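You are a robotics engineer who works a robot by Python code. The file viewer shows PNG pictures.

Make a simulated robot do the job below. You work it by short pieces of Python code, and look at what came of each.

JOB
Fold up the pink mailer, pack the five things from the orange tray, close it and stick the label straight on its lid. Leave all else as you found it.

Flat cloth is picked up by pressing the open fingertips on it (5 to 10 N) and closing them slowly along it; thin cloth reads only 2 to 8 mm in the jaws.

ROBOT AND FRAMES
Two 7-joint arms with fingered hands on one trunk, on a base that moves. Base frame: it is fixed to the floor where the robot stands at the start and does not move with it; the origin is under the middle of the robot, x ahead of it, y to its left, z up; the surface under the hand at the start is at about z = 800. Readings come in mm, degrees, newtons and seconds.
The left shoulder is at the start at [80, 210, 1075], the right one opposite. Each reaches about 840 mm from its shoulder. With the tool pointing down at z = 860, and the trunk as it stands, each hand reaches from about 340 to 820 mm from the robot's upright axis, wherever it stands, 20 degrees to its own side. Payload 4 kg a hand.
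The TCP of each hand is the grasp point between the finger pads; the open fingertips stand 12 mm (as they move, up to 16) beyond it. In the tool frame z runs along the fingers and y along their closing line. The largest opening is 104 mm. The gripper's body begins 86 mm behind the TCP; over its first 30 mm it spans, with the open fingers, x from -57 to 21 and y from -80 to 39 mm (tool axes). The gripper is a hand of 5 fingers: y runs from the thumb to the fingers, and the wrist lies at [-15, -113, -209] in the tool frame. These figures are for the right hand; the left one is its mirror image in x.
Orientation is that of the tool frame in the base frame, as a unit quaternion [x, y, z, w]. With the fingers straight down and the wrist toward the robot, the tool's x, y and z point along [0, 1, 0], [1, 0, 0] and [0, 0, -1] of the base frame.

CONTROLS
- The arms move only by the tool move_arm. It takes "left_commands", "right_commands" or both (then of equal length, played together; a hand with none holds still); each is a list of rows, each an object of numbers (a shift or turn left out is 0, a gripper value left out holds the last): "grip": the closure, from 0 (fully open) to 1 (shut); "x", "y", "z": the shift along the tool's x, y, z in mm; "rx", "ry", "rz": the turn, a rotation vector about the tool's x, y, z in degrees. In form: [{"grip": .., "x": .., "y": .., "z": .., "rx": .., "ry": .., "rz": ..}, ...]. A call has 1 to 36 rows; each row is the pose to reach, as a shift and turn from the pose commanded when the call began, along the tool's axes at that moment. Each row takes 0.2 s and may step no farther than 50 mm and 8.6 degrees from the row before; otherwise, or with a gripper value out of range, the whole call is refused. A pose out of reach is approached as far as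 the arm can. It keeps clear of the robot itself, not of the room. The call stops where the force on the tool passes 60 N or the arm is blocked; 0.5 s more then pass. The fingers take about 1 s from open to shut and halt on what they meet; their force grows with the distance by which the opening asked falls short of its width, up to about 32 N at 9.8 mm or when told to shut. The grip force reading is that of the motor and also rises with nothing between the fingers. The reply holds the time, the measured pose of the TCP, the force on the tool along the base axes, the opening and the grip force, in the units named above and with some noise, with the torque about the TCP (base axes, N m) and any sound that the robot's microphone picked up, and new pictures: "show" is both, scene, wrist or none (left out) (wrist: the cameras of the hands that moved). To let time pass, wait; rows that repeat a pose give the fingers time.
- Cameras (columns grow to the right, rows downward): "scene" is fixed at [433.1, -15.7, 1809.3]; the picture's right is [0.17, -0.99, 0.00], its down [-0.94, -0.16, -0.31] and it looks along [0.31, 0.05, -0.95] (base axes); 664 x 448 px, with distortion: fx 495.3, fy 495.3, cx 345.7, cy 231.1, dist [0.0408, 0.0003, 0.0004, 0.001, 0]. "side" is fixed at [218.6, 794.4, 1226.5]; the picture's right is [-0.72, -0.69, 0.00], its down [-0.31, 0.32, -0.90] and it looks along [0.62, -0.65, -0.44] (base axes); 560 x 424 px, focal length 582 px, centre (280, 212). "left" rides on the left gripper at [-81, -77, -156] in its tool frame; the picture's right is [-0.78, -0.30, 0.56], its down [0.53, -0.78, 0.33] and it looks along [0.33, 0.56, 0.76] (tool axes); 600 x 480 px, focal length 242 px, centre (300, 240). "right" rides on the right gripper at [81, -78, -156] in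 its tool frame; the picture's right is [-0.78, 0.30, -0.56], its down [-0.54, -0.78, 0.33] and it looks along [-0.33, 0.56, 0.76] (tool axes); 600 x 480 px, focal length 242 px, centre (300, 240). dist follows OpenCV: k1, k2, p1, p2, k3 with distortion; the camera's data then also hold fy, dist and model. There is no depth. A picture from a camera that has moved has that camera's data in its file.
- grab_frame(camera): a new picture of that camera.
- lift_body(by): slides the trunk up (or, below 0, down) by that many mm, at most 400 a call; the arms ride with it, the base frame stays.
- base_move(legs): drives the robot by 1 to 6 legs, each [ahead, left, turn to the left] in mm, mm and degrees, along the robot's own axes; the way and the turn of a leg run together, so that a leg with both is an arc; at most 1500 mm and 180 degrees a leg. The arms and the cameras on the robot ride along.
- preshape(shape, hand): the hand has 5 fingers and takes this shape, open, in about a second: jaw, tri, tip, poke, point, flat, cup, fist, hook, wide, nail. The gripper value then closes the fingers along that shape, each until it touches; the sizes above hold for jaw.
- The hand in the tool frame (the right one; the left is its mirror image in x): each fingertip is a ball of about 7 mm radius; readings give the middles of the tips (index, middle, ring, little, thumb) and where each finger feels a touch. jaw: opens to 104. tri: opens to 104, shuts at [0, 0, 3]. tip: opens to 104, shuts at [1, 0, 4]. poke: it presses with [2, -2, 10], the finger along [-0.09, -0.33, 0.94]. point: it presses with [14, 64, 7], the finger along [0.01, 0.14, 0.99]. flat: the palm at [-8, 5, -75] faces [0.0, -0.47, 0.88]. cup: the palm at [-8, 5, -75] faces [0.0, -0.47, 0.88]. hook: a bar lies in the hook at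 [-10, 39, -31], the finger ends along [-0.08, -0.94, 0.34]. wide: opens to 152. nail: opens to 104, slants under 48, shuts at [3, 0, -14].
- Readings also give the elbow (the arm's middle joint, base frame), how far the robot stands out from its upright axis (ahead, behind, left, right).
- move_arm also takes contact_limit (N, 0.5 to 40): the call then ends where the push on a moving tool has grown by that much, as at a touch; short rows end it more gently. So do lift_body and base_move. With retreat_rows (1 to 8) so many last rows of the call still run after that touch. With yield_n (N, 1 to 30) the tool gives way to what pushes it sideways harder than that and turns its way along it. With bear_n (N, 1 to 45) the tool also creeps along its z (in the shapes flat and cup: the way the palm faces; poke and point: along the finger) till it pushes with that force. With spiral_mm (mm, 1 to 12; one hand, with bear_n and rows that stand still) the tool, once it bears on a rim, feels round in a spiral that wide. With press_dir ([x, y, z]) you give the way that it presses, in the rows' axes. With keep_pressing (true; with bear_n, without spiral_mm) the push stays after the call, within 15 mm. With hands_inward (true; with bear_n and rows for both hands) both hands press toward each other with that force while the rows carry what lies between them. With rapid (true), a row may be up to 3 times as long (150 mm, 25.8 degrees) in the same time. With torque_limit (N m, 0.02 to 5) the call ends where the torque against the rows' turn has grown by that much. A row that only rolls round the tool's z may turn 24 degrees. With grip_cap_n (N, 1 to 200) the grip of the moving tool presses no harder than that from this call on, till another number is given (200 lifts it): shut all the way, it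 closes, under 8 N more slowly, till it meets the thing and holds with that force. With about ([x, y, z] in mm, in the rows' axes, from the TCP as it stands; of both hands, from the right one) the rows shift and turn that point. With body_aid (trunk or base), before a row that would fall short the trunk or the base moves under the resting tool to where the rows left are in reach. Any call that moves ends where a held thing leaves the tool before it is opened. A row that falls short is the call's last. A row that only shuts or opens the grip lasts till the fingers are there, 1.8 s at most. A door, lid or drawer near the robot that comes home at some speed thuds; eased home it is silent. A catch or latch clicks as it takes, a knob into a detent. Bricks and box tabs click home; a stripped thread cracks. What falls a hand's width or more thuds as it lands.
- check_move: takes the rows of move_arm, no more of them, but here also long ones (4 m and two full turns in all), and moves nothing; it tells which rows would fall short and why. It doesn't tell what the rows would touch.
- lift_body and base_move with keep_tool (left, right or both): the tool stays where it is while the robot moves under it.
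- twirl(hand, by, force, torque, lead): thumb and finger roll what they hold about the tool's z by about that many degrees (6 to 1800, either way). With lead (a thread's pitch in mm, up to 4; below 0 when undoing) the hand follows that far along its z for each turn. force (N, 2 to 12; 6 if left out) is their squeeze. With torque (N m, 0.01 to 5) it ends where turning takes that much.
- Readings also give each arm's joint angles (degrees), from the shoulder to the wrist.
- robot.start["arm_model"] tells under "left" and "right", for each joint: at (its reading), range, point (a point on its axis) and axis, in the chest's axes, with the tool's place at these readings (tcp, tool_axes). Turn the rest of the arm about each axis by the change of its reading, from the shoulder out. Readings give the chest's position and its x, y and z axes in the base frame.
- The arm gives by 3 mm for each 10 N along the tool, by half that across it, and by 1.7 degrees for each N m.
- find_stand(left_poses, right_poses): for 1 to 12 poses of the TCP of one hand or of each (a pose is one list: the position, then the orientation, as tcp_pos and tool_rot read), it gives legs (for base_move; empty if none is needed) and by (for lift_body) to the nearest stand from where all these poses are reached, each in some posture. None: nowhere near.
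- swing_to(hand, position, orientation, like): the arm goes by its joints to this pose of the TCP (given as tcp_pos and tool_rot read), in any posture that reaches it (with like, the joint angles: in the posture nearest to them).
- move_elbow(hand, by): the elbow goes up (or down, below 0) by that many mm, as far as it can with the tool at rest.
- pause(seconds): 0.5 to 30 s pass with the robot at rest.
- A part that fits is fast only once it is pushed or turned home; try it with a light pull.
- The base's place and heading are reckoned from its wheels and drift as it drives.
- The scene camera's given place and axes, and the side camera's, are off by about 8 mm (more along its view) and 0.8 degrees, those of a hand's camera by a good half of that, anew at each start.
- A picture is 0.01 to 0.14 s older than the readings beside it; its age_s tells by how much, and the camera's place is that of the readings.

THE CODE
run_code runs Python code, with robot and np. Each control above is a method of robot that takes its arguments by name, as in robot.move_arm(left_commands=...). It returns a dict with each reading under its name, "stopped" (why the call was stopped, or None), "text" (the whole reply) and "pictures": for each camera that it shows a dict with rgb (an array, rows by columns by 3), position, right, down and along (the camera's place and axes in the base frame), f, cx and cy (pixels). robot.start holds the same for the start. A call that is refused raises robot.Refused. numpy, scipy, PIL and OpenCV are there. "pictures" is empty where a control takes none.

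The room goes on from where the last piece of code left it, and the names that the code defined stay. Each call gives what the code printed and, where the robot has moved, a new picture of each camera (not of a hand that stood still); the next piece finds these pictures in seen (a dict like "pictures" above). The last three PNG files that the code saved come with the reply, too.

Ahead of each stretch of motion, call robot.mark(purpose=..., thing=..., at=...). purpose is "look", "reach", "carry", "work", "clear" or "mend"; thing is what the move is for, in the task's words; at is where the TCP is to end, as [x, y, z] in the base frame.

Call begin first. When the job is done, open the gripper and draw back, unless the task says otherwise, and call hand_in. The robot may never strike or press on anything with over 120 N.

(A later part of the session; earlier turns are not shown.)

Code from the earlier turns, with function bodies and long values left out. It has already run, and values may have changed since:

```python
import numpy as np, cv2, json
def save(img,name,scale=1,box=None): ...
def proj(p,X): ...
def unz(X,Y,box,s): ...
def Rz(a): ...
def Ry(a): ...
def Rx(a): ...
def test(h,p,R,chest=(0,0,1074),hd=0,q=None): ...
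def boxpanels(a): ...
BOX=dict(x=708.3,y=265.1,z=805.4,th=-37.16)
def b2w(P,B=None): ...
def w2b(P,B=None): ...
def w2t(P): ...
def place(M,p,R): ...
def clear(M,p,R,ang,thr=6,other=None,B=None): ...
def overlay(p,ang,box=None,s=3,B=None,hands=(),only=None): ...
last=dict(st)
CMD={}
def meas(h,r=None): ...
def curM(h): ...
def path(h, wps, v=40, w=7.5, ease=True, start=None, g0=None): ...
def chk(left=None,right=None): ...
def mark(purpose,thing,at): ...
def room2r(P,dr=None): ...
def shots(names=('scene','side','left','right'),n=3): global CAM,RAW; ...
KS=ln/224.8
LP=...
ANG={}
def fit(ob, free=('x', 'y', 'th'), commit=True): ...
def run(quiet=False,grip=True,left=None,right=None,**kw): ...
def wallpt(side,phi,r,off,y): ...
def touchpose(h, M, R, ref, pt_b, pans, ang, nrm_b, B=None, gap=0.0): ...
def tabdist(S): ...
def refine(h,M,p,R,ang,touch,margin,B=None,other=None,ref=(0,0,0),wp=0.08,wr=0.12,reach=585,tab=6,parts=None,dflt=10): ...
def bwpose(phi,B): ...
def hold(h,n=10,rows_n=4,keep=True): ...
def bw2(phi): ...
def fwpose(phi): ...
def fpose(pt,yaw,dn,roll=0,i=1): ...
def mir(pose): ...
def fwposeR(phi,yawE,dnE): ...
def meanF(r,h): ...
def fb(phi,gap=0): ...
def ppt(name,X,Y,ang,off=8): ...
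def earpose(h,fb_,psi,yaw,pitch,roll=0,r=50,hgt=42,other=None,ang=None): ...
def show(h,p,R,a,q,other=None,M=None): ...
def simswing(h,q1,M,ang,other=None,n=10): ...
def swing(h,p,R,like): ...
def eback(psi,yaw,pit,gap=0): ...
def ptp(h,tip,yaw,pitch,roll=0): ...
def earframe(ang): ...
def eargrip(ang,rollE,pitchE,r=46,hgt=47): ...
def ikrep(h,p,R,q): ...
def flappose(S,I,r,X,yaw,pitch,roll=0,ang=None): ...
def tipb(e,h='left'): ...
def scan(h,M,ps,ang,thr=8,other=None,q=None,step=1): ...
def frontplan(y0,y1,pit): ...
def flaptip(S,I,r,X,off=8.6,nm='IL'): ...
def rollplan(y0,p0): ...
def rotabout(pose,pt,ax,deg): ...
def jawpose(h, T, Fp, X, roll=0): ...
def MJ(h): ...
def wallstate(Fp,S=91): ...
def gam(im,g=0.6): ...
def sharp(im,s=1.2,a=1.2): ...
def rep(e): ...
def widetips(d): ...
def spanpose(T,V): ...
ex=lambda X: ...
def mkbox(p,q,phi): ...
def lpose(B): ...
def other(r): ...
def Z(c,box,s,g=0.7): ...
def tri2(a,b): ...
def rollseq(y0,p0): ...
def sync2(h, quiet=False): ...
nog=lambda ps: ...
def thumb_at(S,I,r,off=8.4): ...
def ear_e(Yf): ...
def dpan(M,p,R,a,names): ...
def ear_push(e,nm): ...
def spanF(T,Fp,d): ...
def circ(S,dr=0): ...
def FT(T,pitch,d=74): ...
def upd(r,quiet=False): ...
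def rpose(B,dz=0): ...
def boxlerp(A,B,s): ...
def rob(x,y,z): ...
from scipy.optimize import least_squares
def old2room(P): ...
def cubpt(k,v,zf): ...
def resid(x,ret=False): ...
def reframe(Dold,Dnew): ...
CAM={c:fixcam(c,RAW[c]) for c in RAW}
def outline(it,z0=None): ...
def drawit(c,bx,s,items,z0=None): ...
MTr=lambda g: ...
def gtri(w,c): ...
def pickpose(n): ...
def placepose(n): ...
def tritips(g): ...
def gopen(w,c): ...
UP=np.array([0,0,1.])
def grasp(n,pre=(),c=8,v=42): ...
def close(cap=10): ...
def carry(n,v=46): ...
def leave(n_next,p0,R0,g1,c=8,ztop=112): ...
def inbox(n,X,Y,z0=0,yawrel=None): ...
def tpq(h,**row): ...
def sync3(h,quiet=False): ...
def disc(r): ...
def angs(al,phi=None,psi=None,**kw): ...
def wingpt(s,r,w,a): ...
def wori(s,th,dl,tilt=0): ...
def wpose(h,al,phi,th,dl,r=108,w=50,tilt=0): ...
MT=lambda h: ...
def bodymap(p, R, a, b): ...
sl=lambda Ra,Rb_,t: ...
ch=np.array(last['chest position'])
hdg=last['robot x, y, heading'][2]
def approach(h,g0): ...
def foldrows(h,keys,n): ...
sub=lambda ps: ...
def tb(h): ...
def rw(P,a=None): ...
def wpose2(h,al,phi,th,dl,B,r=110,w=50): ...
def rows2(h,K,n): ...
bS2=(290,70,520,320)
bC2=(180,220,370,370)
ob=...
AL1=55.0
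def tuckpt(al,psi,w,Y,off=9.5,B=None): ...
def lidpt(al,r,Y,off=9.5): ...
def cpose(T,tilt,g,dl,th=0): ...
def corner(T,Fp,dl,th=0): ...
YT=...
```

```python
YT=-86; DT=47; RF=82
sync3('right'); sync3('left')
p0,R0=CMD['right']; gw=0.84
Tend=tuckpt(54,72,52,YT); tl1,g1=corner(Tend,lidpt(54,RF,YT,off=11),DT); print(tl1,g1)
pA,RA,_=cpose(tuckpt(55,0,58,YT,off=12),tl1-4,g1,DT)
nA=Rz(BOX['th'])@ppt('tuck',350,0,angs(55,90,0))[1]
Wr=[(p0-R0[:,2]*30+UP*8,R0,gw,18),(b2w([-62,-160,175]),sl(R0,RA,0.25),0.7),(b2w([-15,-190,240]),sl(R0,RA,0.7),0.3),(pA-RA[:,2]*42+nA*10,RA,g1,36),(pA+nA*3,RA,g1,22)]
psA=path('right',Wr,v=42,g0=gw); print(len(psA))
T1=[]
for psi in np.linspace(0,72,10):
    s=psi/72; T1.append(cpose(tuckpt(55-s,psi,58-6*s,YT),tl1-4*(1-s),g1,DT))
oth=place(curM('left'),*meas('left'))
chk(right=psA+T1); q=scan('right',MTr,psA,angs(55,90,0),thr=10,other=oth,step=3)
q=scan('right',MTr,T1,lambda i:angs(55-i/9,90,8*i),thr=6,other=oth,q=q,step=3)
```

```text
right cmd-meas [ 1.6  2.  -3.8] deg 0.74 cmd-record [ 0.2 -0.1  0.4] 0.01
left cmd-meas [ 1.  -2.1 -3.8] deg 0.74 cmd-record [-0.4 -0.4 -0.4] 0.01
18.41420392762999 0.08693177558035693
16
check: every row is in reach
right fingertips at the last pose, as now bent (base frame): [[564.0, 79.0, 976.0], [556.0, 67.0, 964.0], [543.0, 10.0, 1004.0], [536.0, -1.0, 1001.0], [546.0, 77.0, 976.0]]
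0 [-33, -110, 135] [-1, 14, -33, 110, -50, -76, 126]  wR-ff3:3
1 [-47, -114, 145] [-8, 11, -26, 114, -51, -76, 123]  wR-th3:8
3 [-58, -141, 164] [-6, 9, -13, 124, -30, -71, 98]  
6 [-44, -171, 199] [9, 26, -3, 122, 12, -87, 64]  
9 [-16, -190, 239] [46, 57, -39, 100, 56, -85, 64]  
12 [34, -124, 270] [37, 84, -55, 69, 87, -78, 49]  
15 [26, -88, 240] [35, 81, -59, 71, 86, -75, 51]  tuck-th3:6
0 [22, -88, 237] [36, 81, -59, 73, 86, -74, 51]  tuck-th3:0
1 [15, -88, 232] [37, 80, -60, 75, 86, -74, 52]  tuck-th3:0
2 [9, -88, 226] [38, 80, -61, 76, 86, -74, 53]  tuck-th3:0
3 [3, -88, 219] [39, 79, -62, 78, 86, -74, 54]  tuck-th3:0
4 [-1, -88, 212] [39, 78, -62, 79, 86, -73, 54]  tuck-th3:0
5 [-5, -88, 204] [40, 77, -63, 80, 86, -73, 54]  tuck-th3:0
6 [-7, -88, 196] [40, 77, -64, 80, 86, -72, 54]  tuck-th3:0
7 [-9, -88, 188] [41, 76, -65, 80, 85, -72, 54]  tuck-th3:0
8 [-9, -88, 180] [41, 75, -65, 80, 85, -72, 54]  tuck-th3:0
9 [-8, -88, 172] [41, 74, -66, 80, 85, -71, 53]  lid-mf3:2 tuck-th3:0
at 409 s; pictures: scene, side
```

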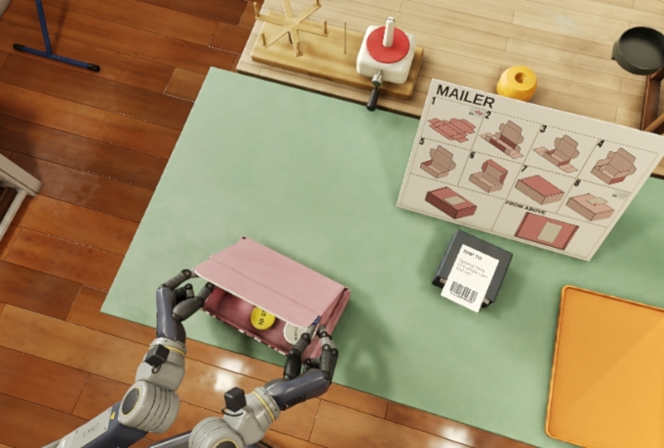

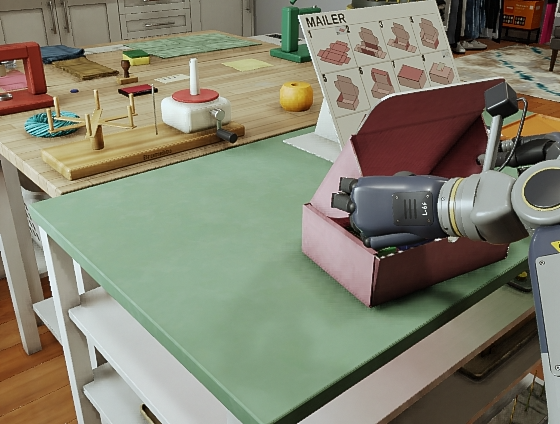

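```python
mark('clear','right lid wing',p0)
r=run(right=[(p0,R0,gw)],quiet=True); print(r['left_force'],r['left_finger_gap'])
mark('reach','tuck flap of the mailer',pA)
psA=path('right',Wr,v=42)
r=run(right=psA,grip_cap_n=200); other(r); tb('left'); tb('right')
shots()
a=angs(55,90,0)
save(overlay(CAM['side'],a,(290,50,540,320),4),'a.png'); save(overlay(CAM['left'],a,(140,90,600,450),2,only=['wR','wL','lid','tuck','F','PL','PR']),'b.png')
```

```text
[0.0, 2.8, 4.1] 0.0
t 413.8 stopped: None
  left box [-27.4 112.3 132.9] w [593.3, 268.4, 935.4] F [-0.2, 1.7, 3.7] gap 0.0 gf 6.6 elb [214.6, 482.6, 827.5]
  right box [ 26.2 -87.6 240. ] w [587.6, 61.5, 1042.5] F [-0.3, -0.8, -0.8] gap 95.0 gf 0.0 elb [260.3, -63.4, 995.5]
  > left_touch: [[-10.5, 2.9, 4.6], [6.8, 1.1, 5.8], -, -, [0.2, -2.5, 1.1]]
  > right joints allow a turn about the tool's z of: [80.0, -100.0]
[]
left tips [[-17.4, 117.1, 140.6], [-24.3, 117.7, 124.0], [-26.3, 105.1, 131.0]] F box [-0.7  1.6  3.7] touch [[-10.5, 2.9, 4.6], [6.8, 1.1, 5.8], None, None, [0.2, -2.5, 1.1]]
right tips [[80.5, -77.9, 230.0], [77.1, -91.0, 217.4], [-27.2, -85.7, 252.4]] F box [-0.1 -0.9 -0.8] touch [[10.0, 1.3, 5.5], [-8.0, -1.0, 5.0], None, None, [0.5, -3.7, 0.5]]
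at 414 s; pictures: scene, right, side, a.png, b.png
```

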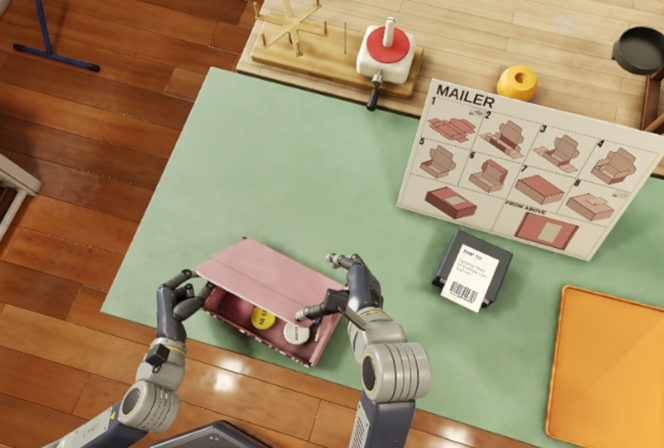

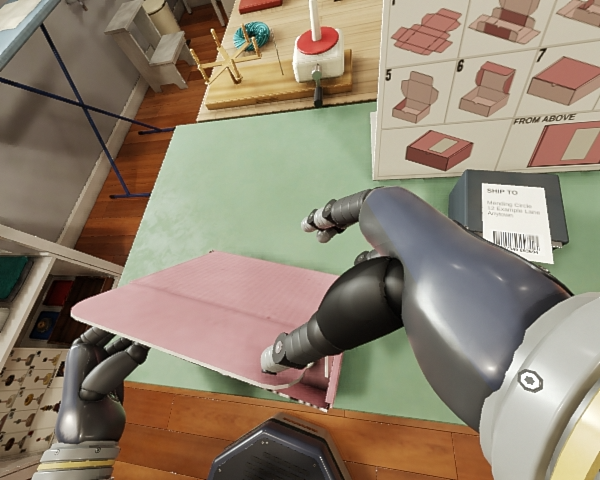

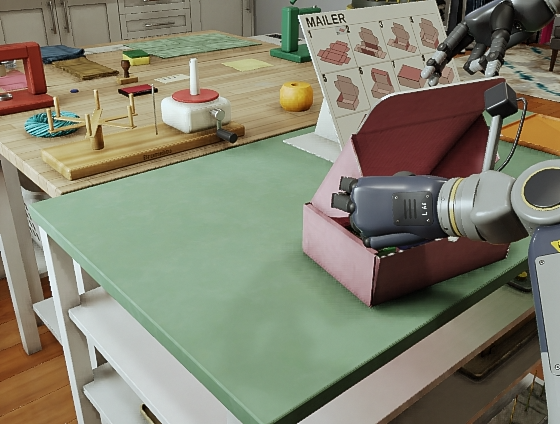

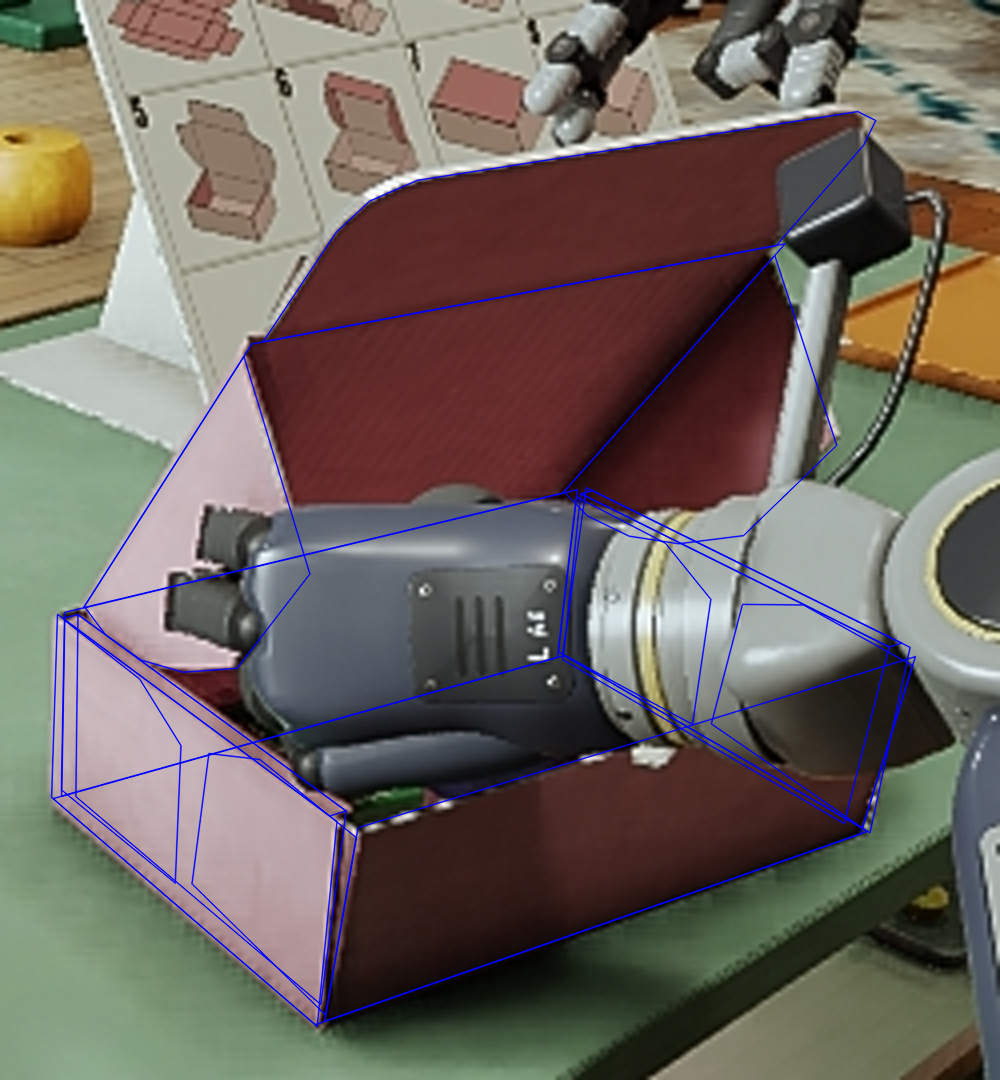

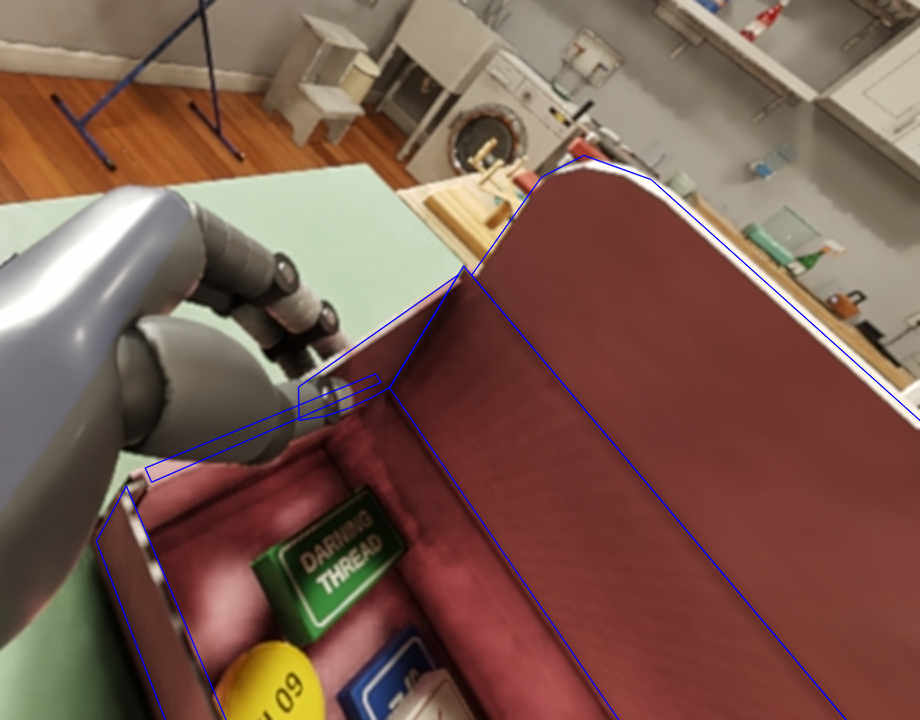

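```python
T1=[]
for psi in [2,9,18,27,36,45,54,62,68,72]:
    s=psi/72; T1.append(cpose(tuckpt(55-s,psi,57-5*s,YT+3*min(1,2*s)),tl1-4*(1-s),g1,DT))
mark('work','tuck flap of the mailer',T1[-1][0])
r=run(right=T1); other(r); last['right_touch']=r.get('right_touch'); TL=tb('left'); TR=tb('right')
print(np.round(rw(TR[[0,1,4]]),1).tolist(), r['right_fingertips'])
shots()
a=angs(54,90,70)
save(overlay(CAM['side'],a,(290,50,540,320),4,only=['wL','lid','tuck','F','SL']),'a.png'); save(overlay(CAM['left'],a,(140,90,600,450),2,only=['wR','wL','lid','tuck','F','PL','PR']),'b.png'); save(overlay(CAM['right'],a,(60,130,460,480),2.5,only=['wR','wL','lid','tuck','F','PL','PR']),'c.png')
```

```text
t 416.3 stopped: None
  left box [-26.3 110.3 129.7] w [593.8, 266.1, 932.2] F [-0.5, -0.1, -2.7] gap 0.0 gf 7.4 elb [214.6, 482.6, 827.5]
  right box [ -8.3 -85.2 173.1] w [555.2, 73.6, 975.6] F [0.5, -1.6, 4.1] gap 95.5 gf 0.1 elb [229.9, -58.9, 942.7]
  > left_touch: [[-6.4, 0.7, 3.3], [8.3, 2.3, 5.0], -, -, [1.6, -2.2, 3.2]]
  > right_touch: [-, -, -, -, [-7.5, -62.2, 8.4]]
  > right joints allow a turn about the tool's z of: [90.0, -110.0]
[]
left tips [[-19.7, 113.2, 135.7], [-22.9, 116.4, 120.2], [-24.6, 102.3, 127.6]] F box [-0.5 -0.2 -2.7] touch [[-6.4, 0.7, 3.3], [8.3, 2.3, 5.0], None, None, [1.6, -2.2, 3.2]]
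right tips [[44.9, -75.4, 158.6], [40.5, -88.6, 146.4], [-61.3, -84.2, 188.5]] F box [ 0.9 -1.4  4.1] touch [None, None, None, None, [-7.5, -62.2, 8.4]]
[[90.4, -20.4, -75.4], [82.8, -9.7, -88.6], [175.8, 49.5, -84.2]] [[9.6, 55.1, 3.9], [-8.9, 54.9, 4.4], [-24.2, -6.8, -57.0], [-36.2, -8.4, -61.0], [-1.0, -55.1, 2.8]]
at 416 s; pictures: scene, right, left, side, a.png, b.png, c.png
```

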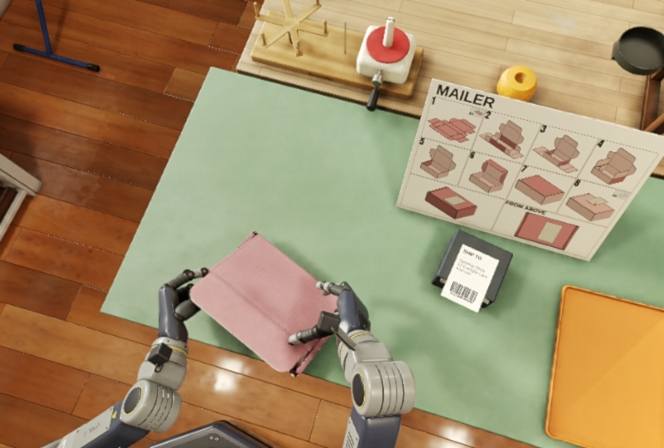

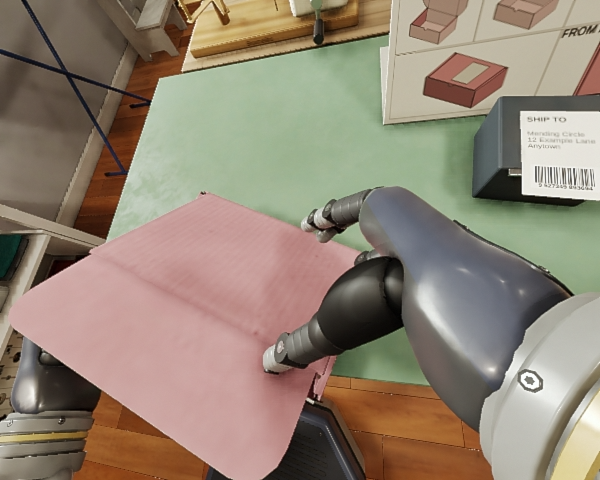

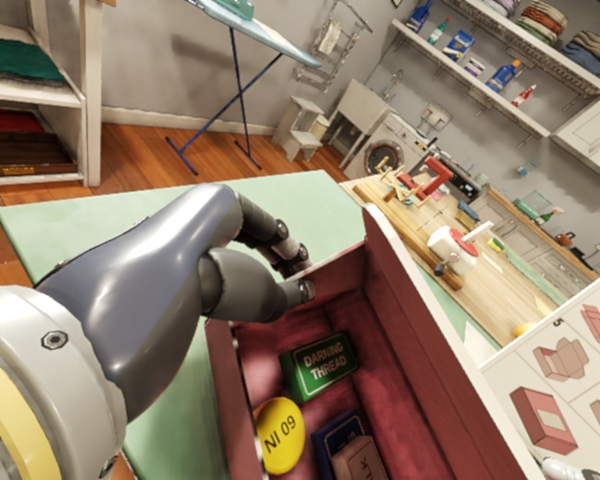

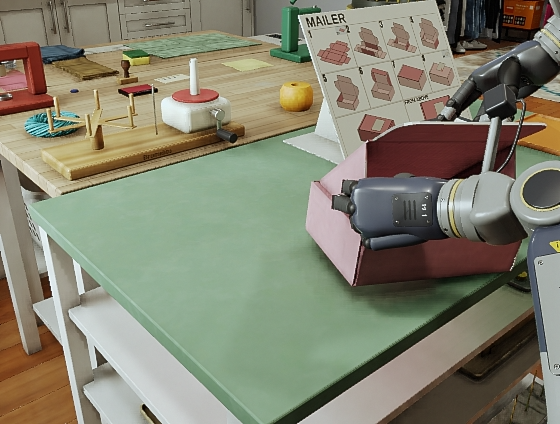

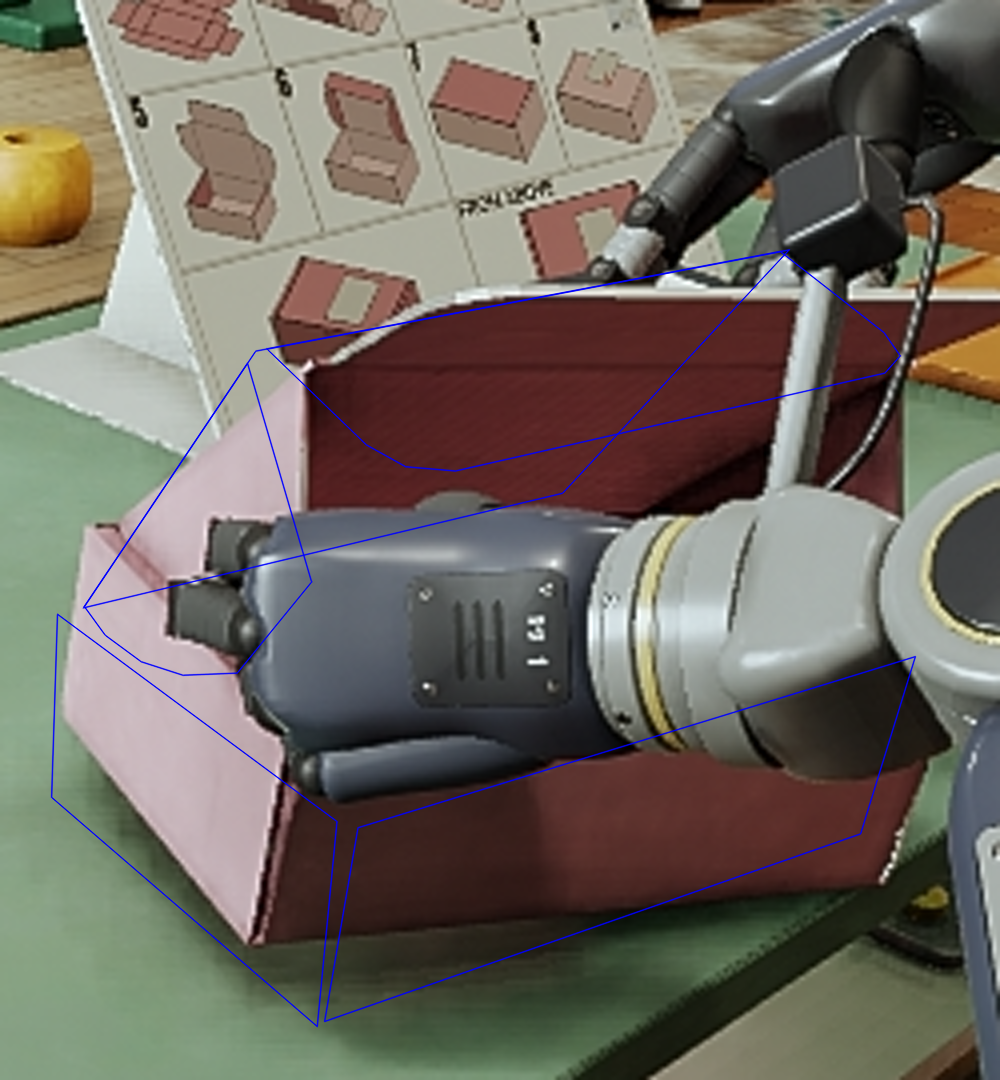

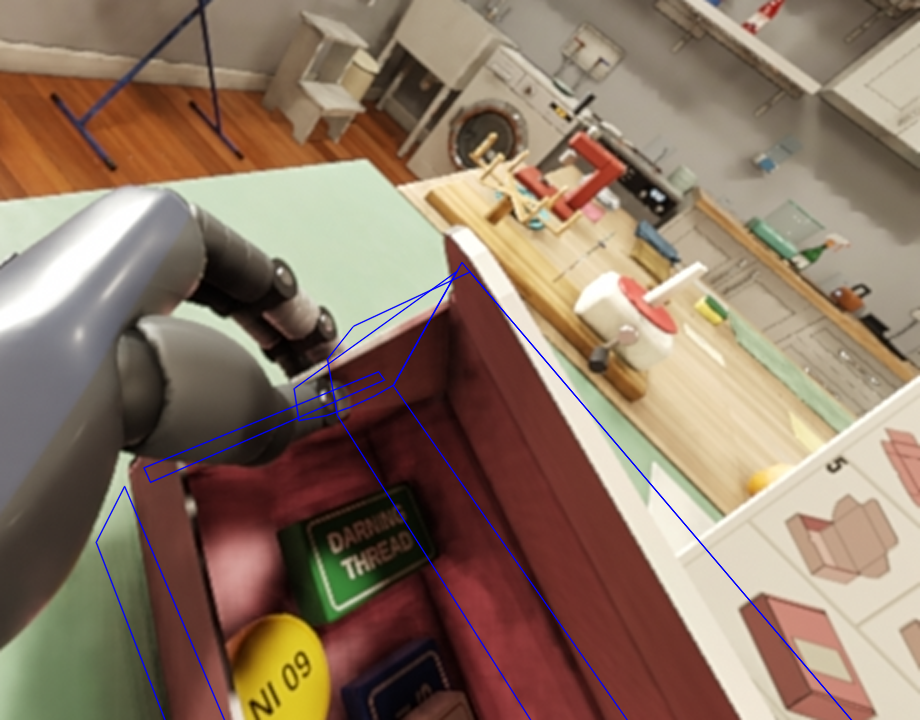

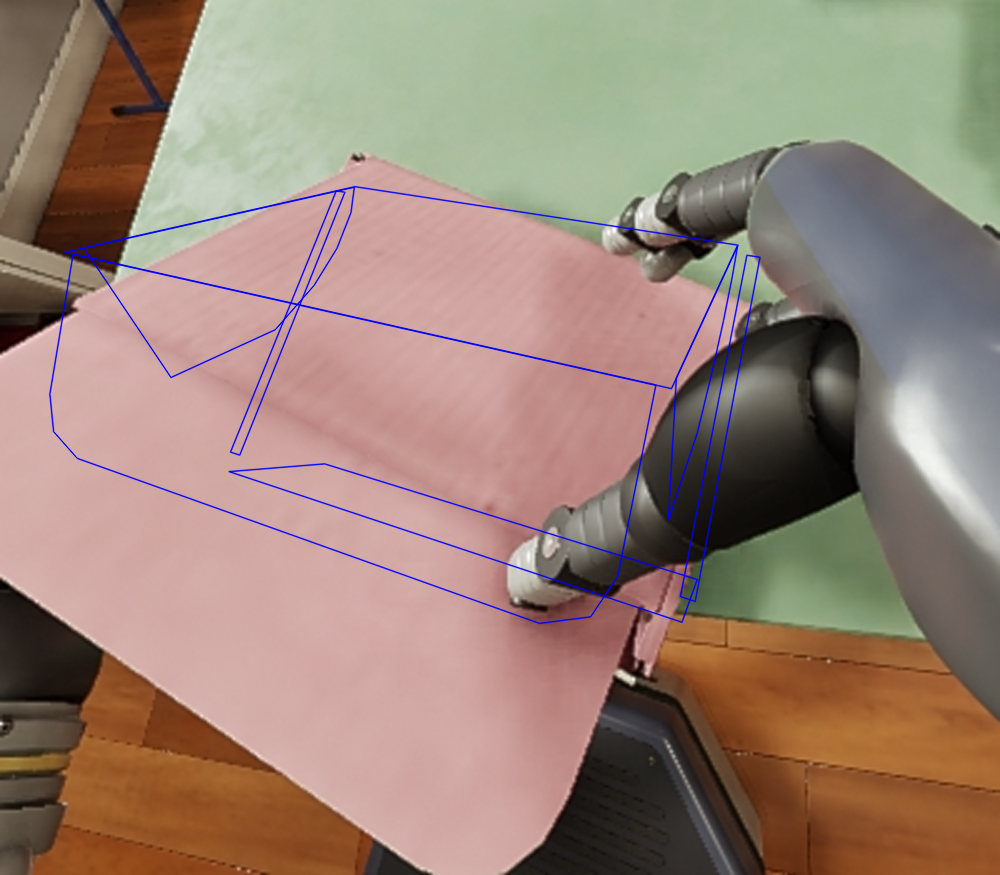

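```python
bS3=(290,100,560,310); bC3=(170,215,370,400)
save(Z('side',bS3,4.5,0.6),'a.png'); save(Z('scene',bC3,5,0.8),'b.png'); save(Z('left',(150,170,600,480),2.5,0.55),'c.png')
```

```text
at 416 s; pictures: a.png, b.png, c.png
```

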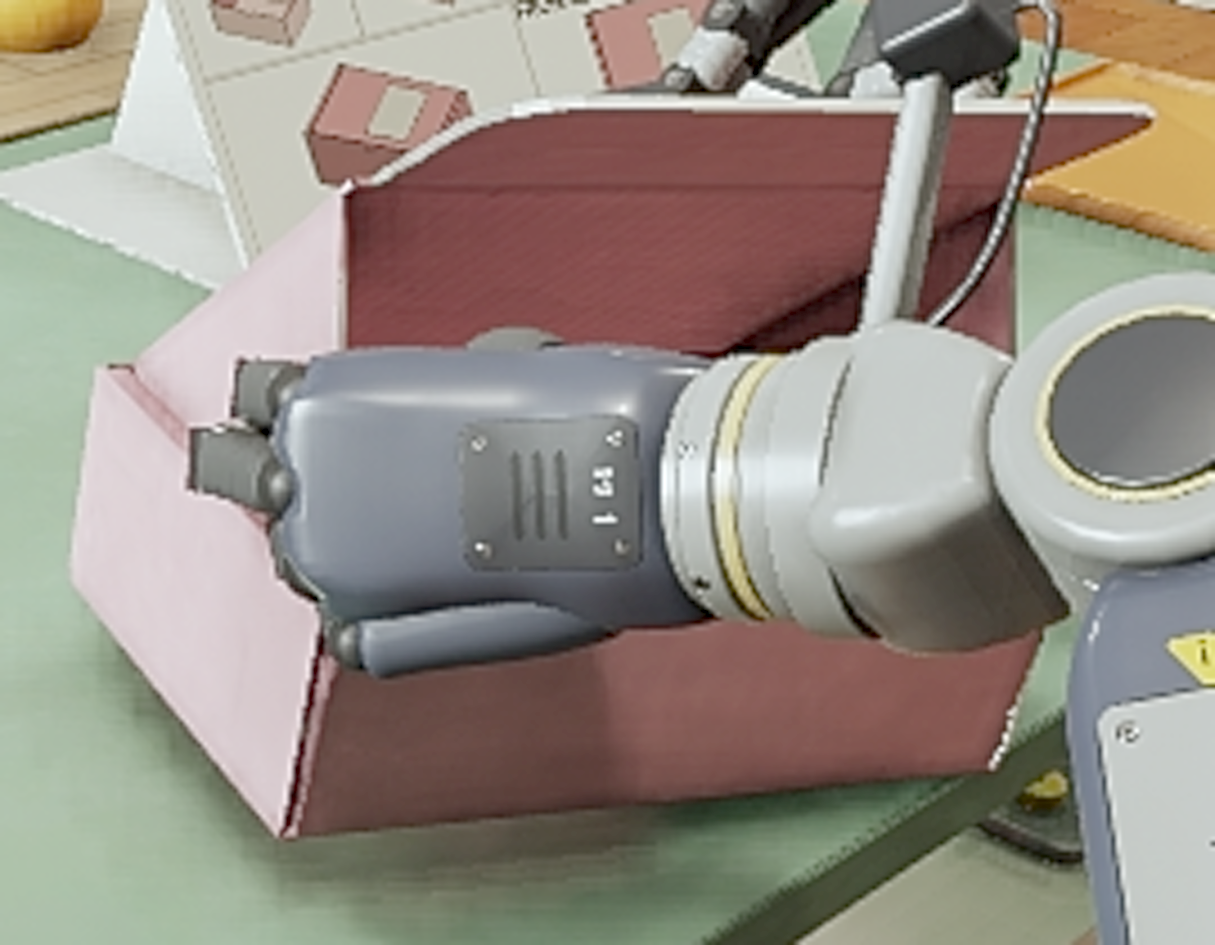

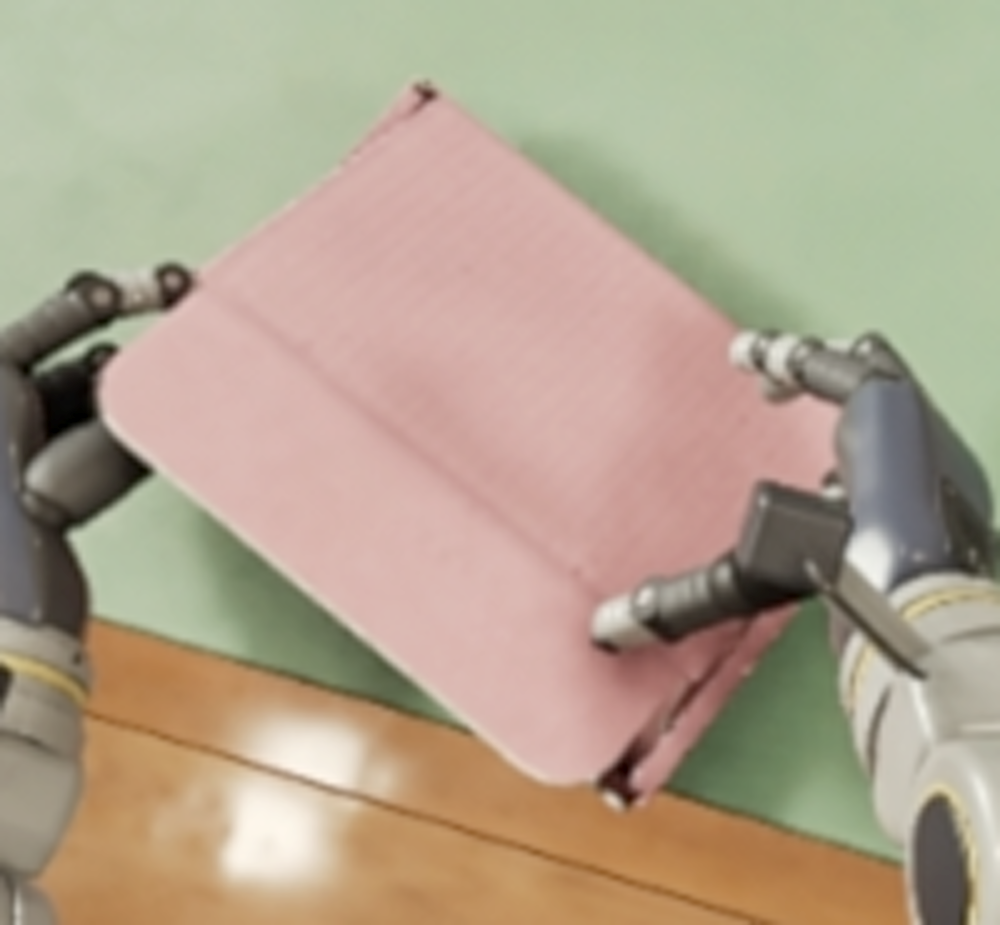

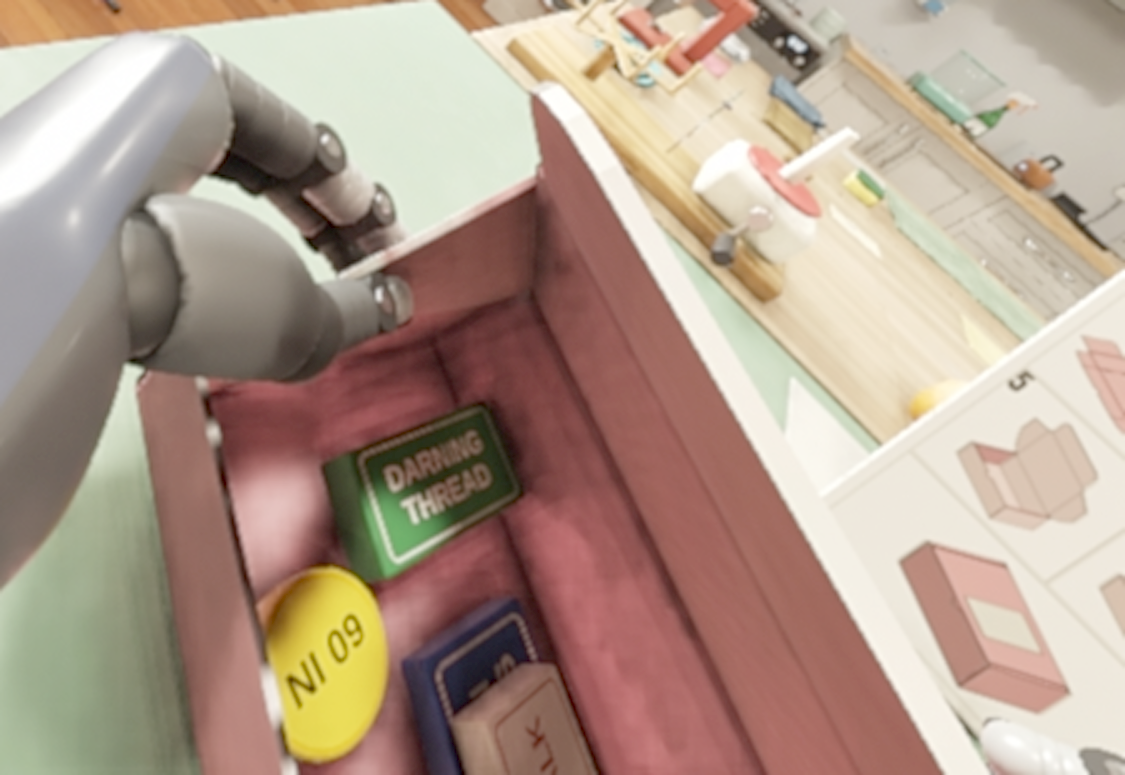

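```python
BOX1=dict(BOX)
LP['tLc']=('tuck',363,78); LP['tRc']=('tuck',363,-78); LP['sBL']=('SL',77.5,191); LP['sFR']=('SR',-77.5,-191)
ob=[('side',bS3,4.5,{'cFL':(282,835),'cBL':(72,585),'sBL':(97,368),'lidL':(345,187),'hL':(135,365),'cFR':(990,768),'lidR':(1017,188),'tLc':(525,106)}),
    ('scene',bC3,5,{'lidL':(196,278),'lidR':(688,682),'hL':(437,97),'fR':(618,803),'sFR':(645,797),'tLc':(112,430),'tRc':(528,772)}),
    ('left',(150,170,600,480),2.5,{'lidL':(538,172),'hL':(530,290),'wL':(338,277)})]
def fit6(ob,x0=None,free=('lid','tuck','B')):
    def unp(x):
        Rb=Rz(x[3])@Ry(x[4])@Rx(x[5]); a=dict(ANG); a.update(dict(zip(free,x[6:]))); return Rb,x[:3],a
    def P(k,x):
        Rb,t0,a=unp(x); n,u,v=LP[k]; t=boxpanels(a)[n][0]; return Rb@(t[0]@np.array([u*KS,v*KS,0])+t[1])+t0
    f=lambda x:np.concatenate([proj(CAM[c],P(k,x))-unz(*uv,bx,s) for c,bx,s,d in ob for k,uv in d.items()])
    s_=least_squares(f,x0 if x0 is not None else [BOX['x'],BOX['y'],BOX['z'],BOX['th'],0,0]+[ANG[k] for k in free],loss='soft_l1')
    print(np.round(s_.x,1),'res',np.round(np.abs(s_.fun).reshape(-1,2).max(1),1)); return s_.x,unp(s_.x)
x6,(Rb6,t6,a6)=fit6(ob); print('alpha',180-a6['B']-a6['lid'])
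for nm,c in (('FL',(-78,121)),('FR',(-78,-121)),('BL',(78,121)),('BR',(78,-121))):
    P=Rb6@np.r_[c,-1.7]+t6; print(nm,np.round(P,1),'table frame',np.round(w2t(P),1),'before',np.round(w2t(b2w(np.r_[c,-1.7])),1))
for h in('left','right'):
    p,R=meas(h); T=(np.array(last[h+'_fingertips'])@R.T+p-t6)@Rb6; print(h,np.round(T).tolist(),np.round(rw(T[[0,1,4]],a6)).tolist())
```

```text
[584.6 157.5 813.1 -27.2   1.    5.8  49.2   4.6  90.8] res [ 2.5  1.4  0.6  1.   1.7  1.9  1.8 13.7  2.2  0.8  0.9  0.7  1.3  2.4  5.1  1.1  0.6  7.3]
alpha 40.09342439373734
FL [570.5 300.3 824.9] table frame [ 84.6 204.4  24.1] before [ 62.3 215.6   0. ]
FR [460.   86.4 800.6] table frame [ -6.3 427.3  -0.2] before [ 14.3 452.8   0. ]
BL [709.2 229.  822.1] table frame [229.2 263.   21.3] before [215.2 246.5   0. ]
BR [598.7  15.  797.9] table frame [138.3 485.9  -2.9] before [167.2 483.7   0. ]
left [[-38.0, 117.0, 113.0], [-41.0, 118.0, 98.0], [-113.0, 117.0, 107.0], [-123.0, 116.0, 98.0], [-40.0, 104.0, 106.0]] [[114.0, 43.0, 117.0], [106.0, 57.0, 118.0], [111.0, 50.0, 104.0]]
right [[60.0, -53.0, 155.0], [59.0, -68.0, 144.0], [21.0, -124.0, 202.0], [20.0, -136.0, 199.0], [-43.0, -79.0, 186.0]] [[66.0, -52.0, -53.0], [60.0, -43.0, -68.0], [165.0, -9.0, -79.0]]
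at 416 s; pictures: none, as the robot has not moved
```

```python
sync3('left'); sync3('right')
E0=Rb6@np.array([0,-121,-1.7])+t6
def state(s):
    # s=0 as now, s=1 flat with the lid at 53 degrees, rolling on the right bottom edge
    Rb=Rz(x6[3])@Ry(x6[4]*(1-s))@Rx(x6[5]*(1-s)); e=E0+UP*s*(800.8-E0[2]); t0=e-Rb@np.array([0,-121,-1.7]); a=dict(a6); a['lid']=a6['lid']-s*13; a['tuck']=a6['tuck']*(1-s); return Rb,t0,a
def follow(P,panel,s):
    Rb,t0,a=state(0); t=boxpanels(a)[panel][0]; loc=((P-t0)@Rb-t[1])@t[0]
    Rb,t0,a=state(s); t=boxpanels(a)[panel][0]; return Rb@(t[0]@loc+t[1])+t0
pl,Rl=meas('left'); pr,Rr_=meas('right'); PL=pl+Rl[:,2]*3.5; PT=pr+Rr_@np.array(last['right_fingertips'][4])
for s in (0,0.5,1): print(s,np.round(follow(PL,'lid',s)-PL,1),np.round(follow(PT,'tuck',s)-PT,1))
Rb,t0,a=state(1); print(t0,[np.round(w2t(Rb@np.r_[c,0]+t0)[0],1) for c in((-78,121),(-78,-121))])
print(np.round(CMD['left'][0]-pl,1),np.round(CMD['right'][0]-pr,1))
```

```text
left cmd-meas [ 0.2  0.4 -0. ] deg 0.17 cmd-record [-0.  -0.2  0.1] 0.01
right cmd-meas [ 0.1  0.6 -1.6] deg 0.7 cmd-record [-0.4  0.  -0.4] 0.01
0 [0. 0. 0.] [ 0. -0.  0.]
0.5 [5.6 3.5 2.2] [15.3  2.1 11.9]
1 [12.9  6.9  3.6] [32.3  4.8 21.7]
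[584.7 158.3 802.5] [np.float64(84.7), np.float64(-6.3)]
[ 0.2  0.4 -0. ] [ 0.1  0.6 -1.6]
at 416 s; pictures: scene, side
```

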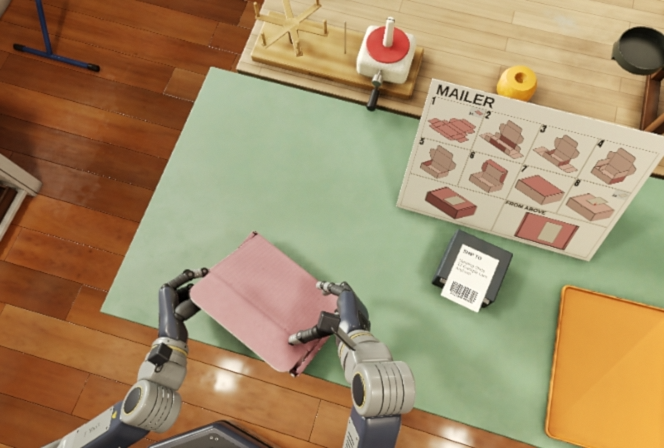

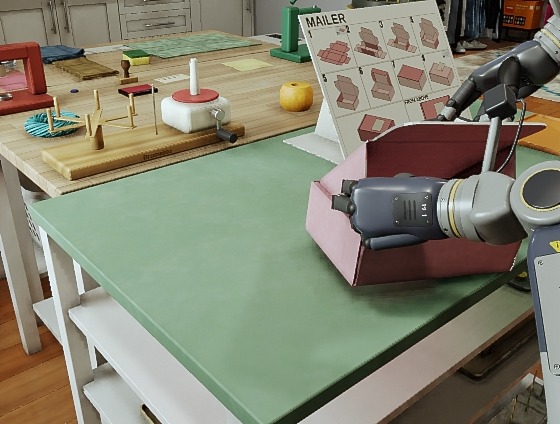

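```python
pL0,RL0=CMD['left']; pR0,RR0=CMD['right']
ss=[0.08,0.22,0.4,0.58,0.76,0.9,1.0]
psL=[(pL0+follow(PL,'lid',s)-PL-UP*5*s,RL0,None) for s in ss]
psR=[(pR0+follow(PT,'tuck',s)-PT+UP*2*s,RR0,None) for s in ss]
psR+=[(psR[-1][0]+[6,0,7],RR0,None),(psR[-1][0]+[12,-4,22],RR0,None),(psR[-1][0]+[14,-10,40],RR0,None)]
mark('mend','mailer',psR[-1][0])
r=run(left=psL,right=psR,grip=False); other(r); last['right_touch']=r.get('right_touch')
shots(); bS3=(280,50,550,320)
save(Z('side',bS3,4,0.6),'a.png'); save(Z('scene',bC3,5,0.8),'b.png'); save(Z('right',(40,150,420,480),2.5,0.8),'c.png')
```

```text
t 418.9 stopped: None
  left box [-16.9 119.2 128.1] w [605.4, 272.0, 930.6] F [-1.8, -0.8, 0.0] gap 0.0 gf 7.0 elb [216.7, 487.0, 829.1]
  right box [ 38.  -76.  235.8] w [602.2, 69.2, 1038.3] F [0.1, -1.2, 0.1] gap 94.1 gf 0.0 elb [273.0, -58.0, 1010.1]
  > left_touch: [[-8.5, 1.3, 4.6], [7.9, 0.6, 4.7], -, -, [-1.3, -1.7, 3.3]]
  > left joints allow a turn about the tool's z of: [70.0, -220.0]
  > right joints allow a turn about the tool's z of: [80.0, -90.0]
[]
at 419 s; pictures: scene, right, left, side, a.png, b.png, c.png
```

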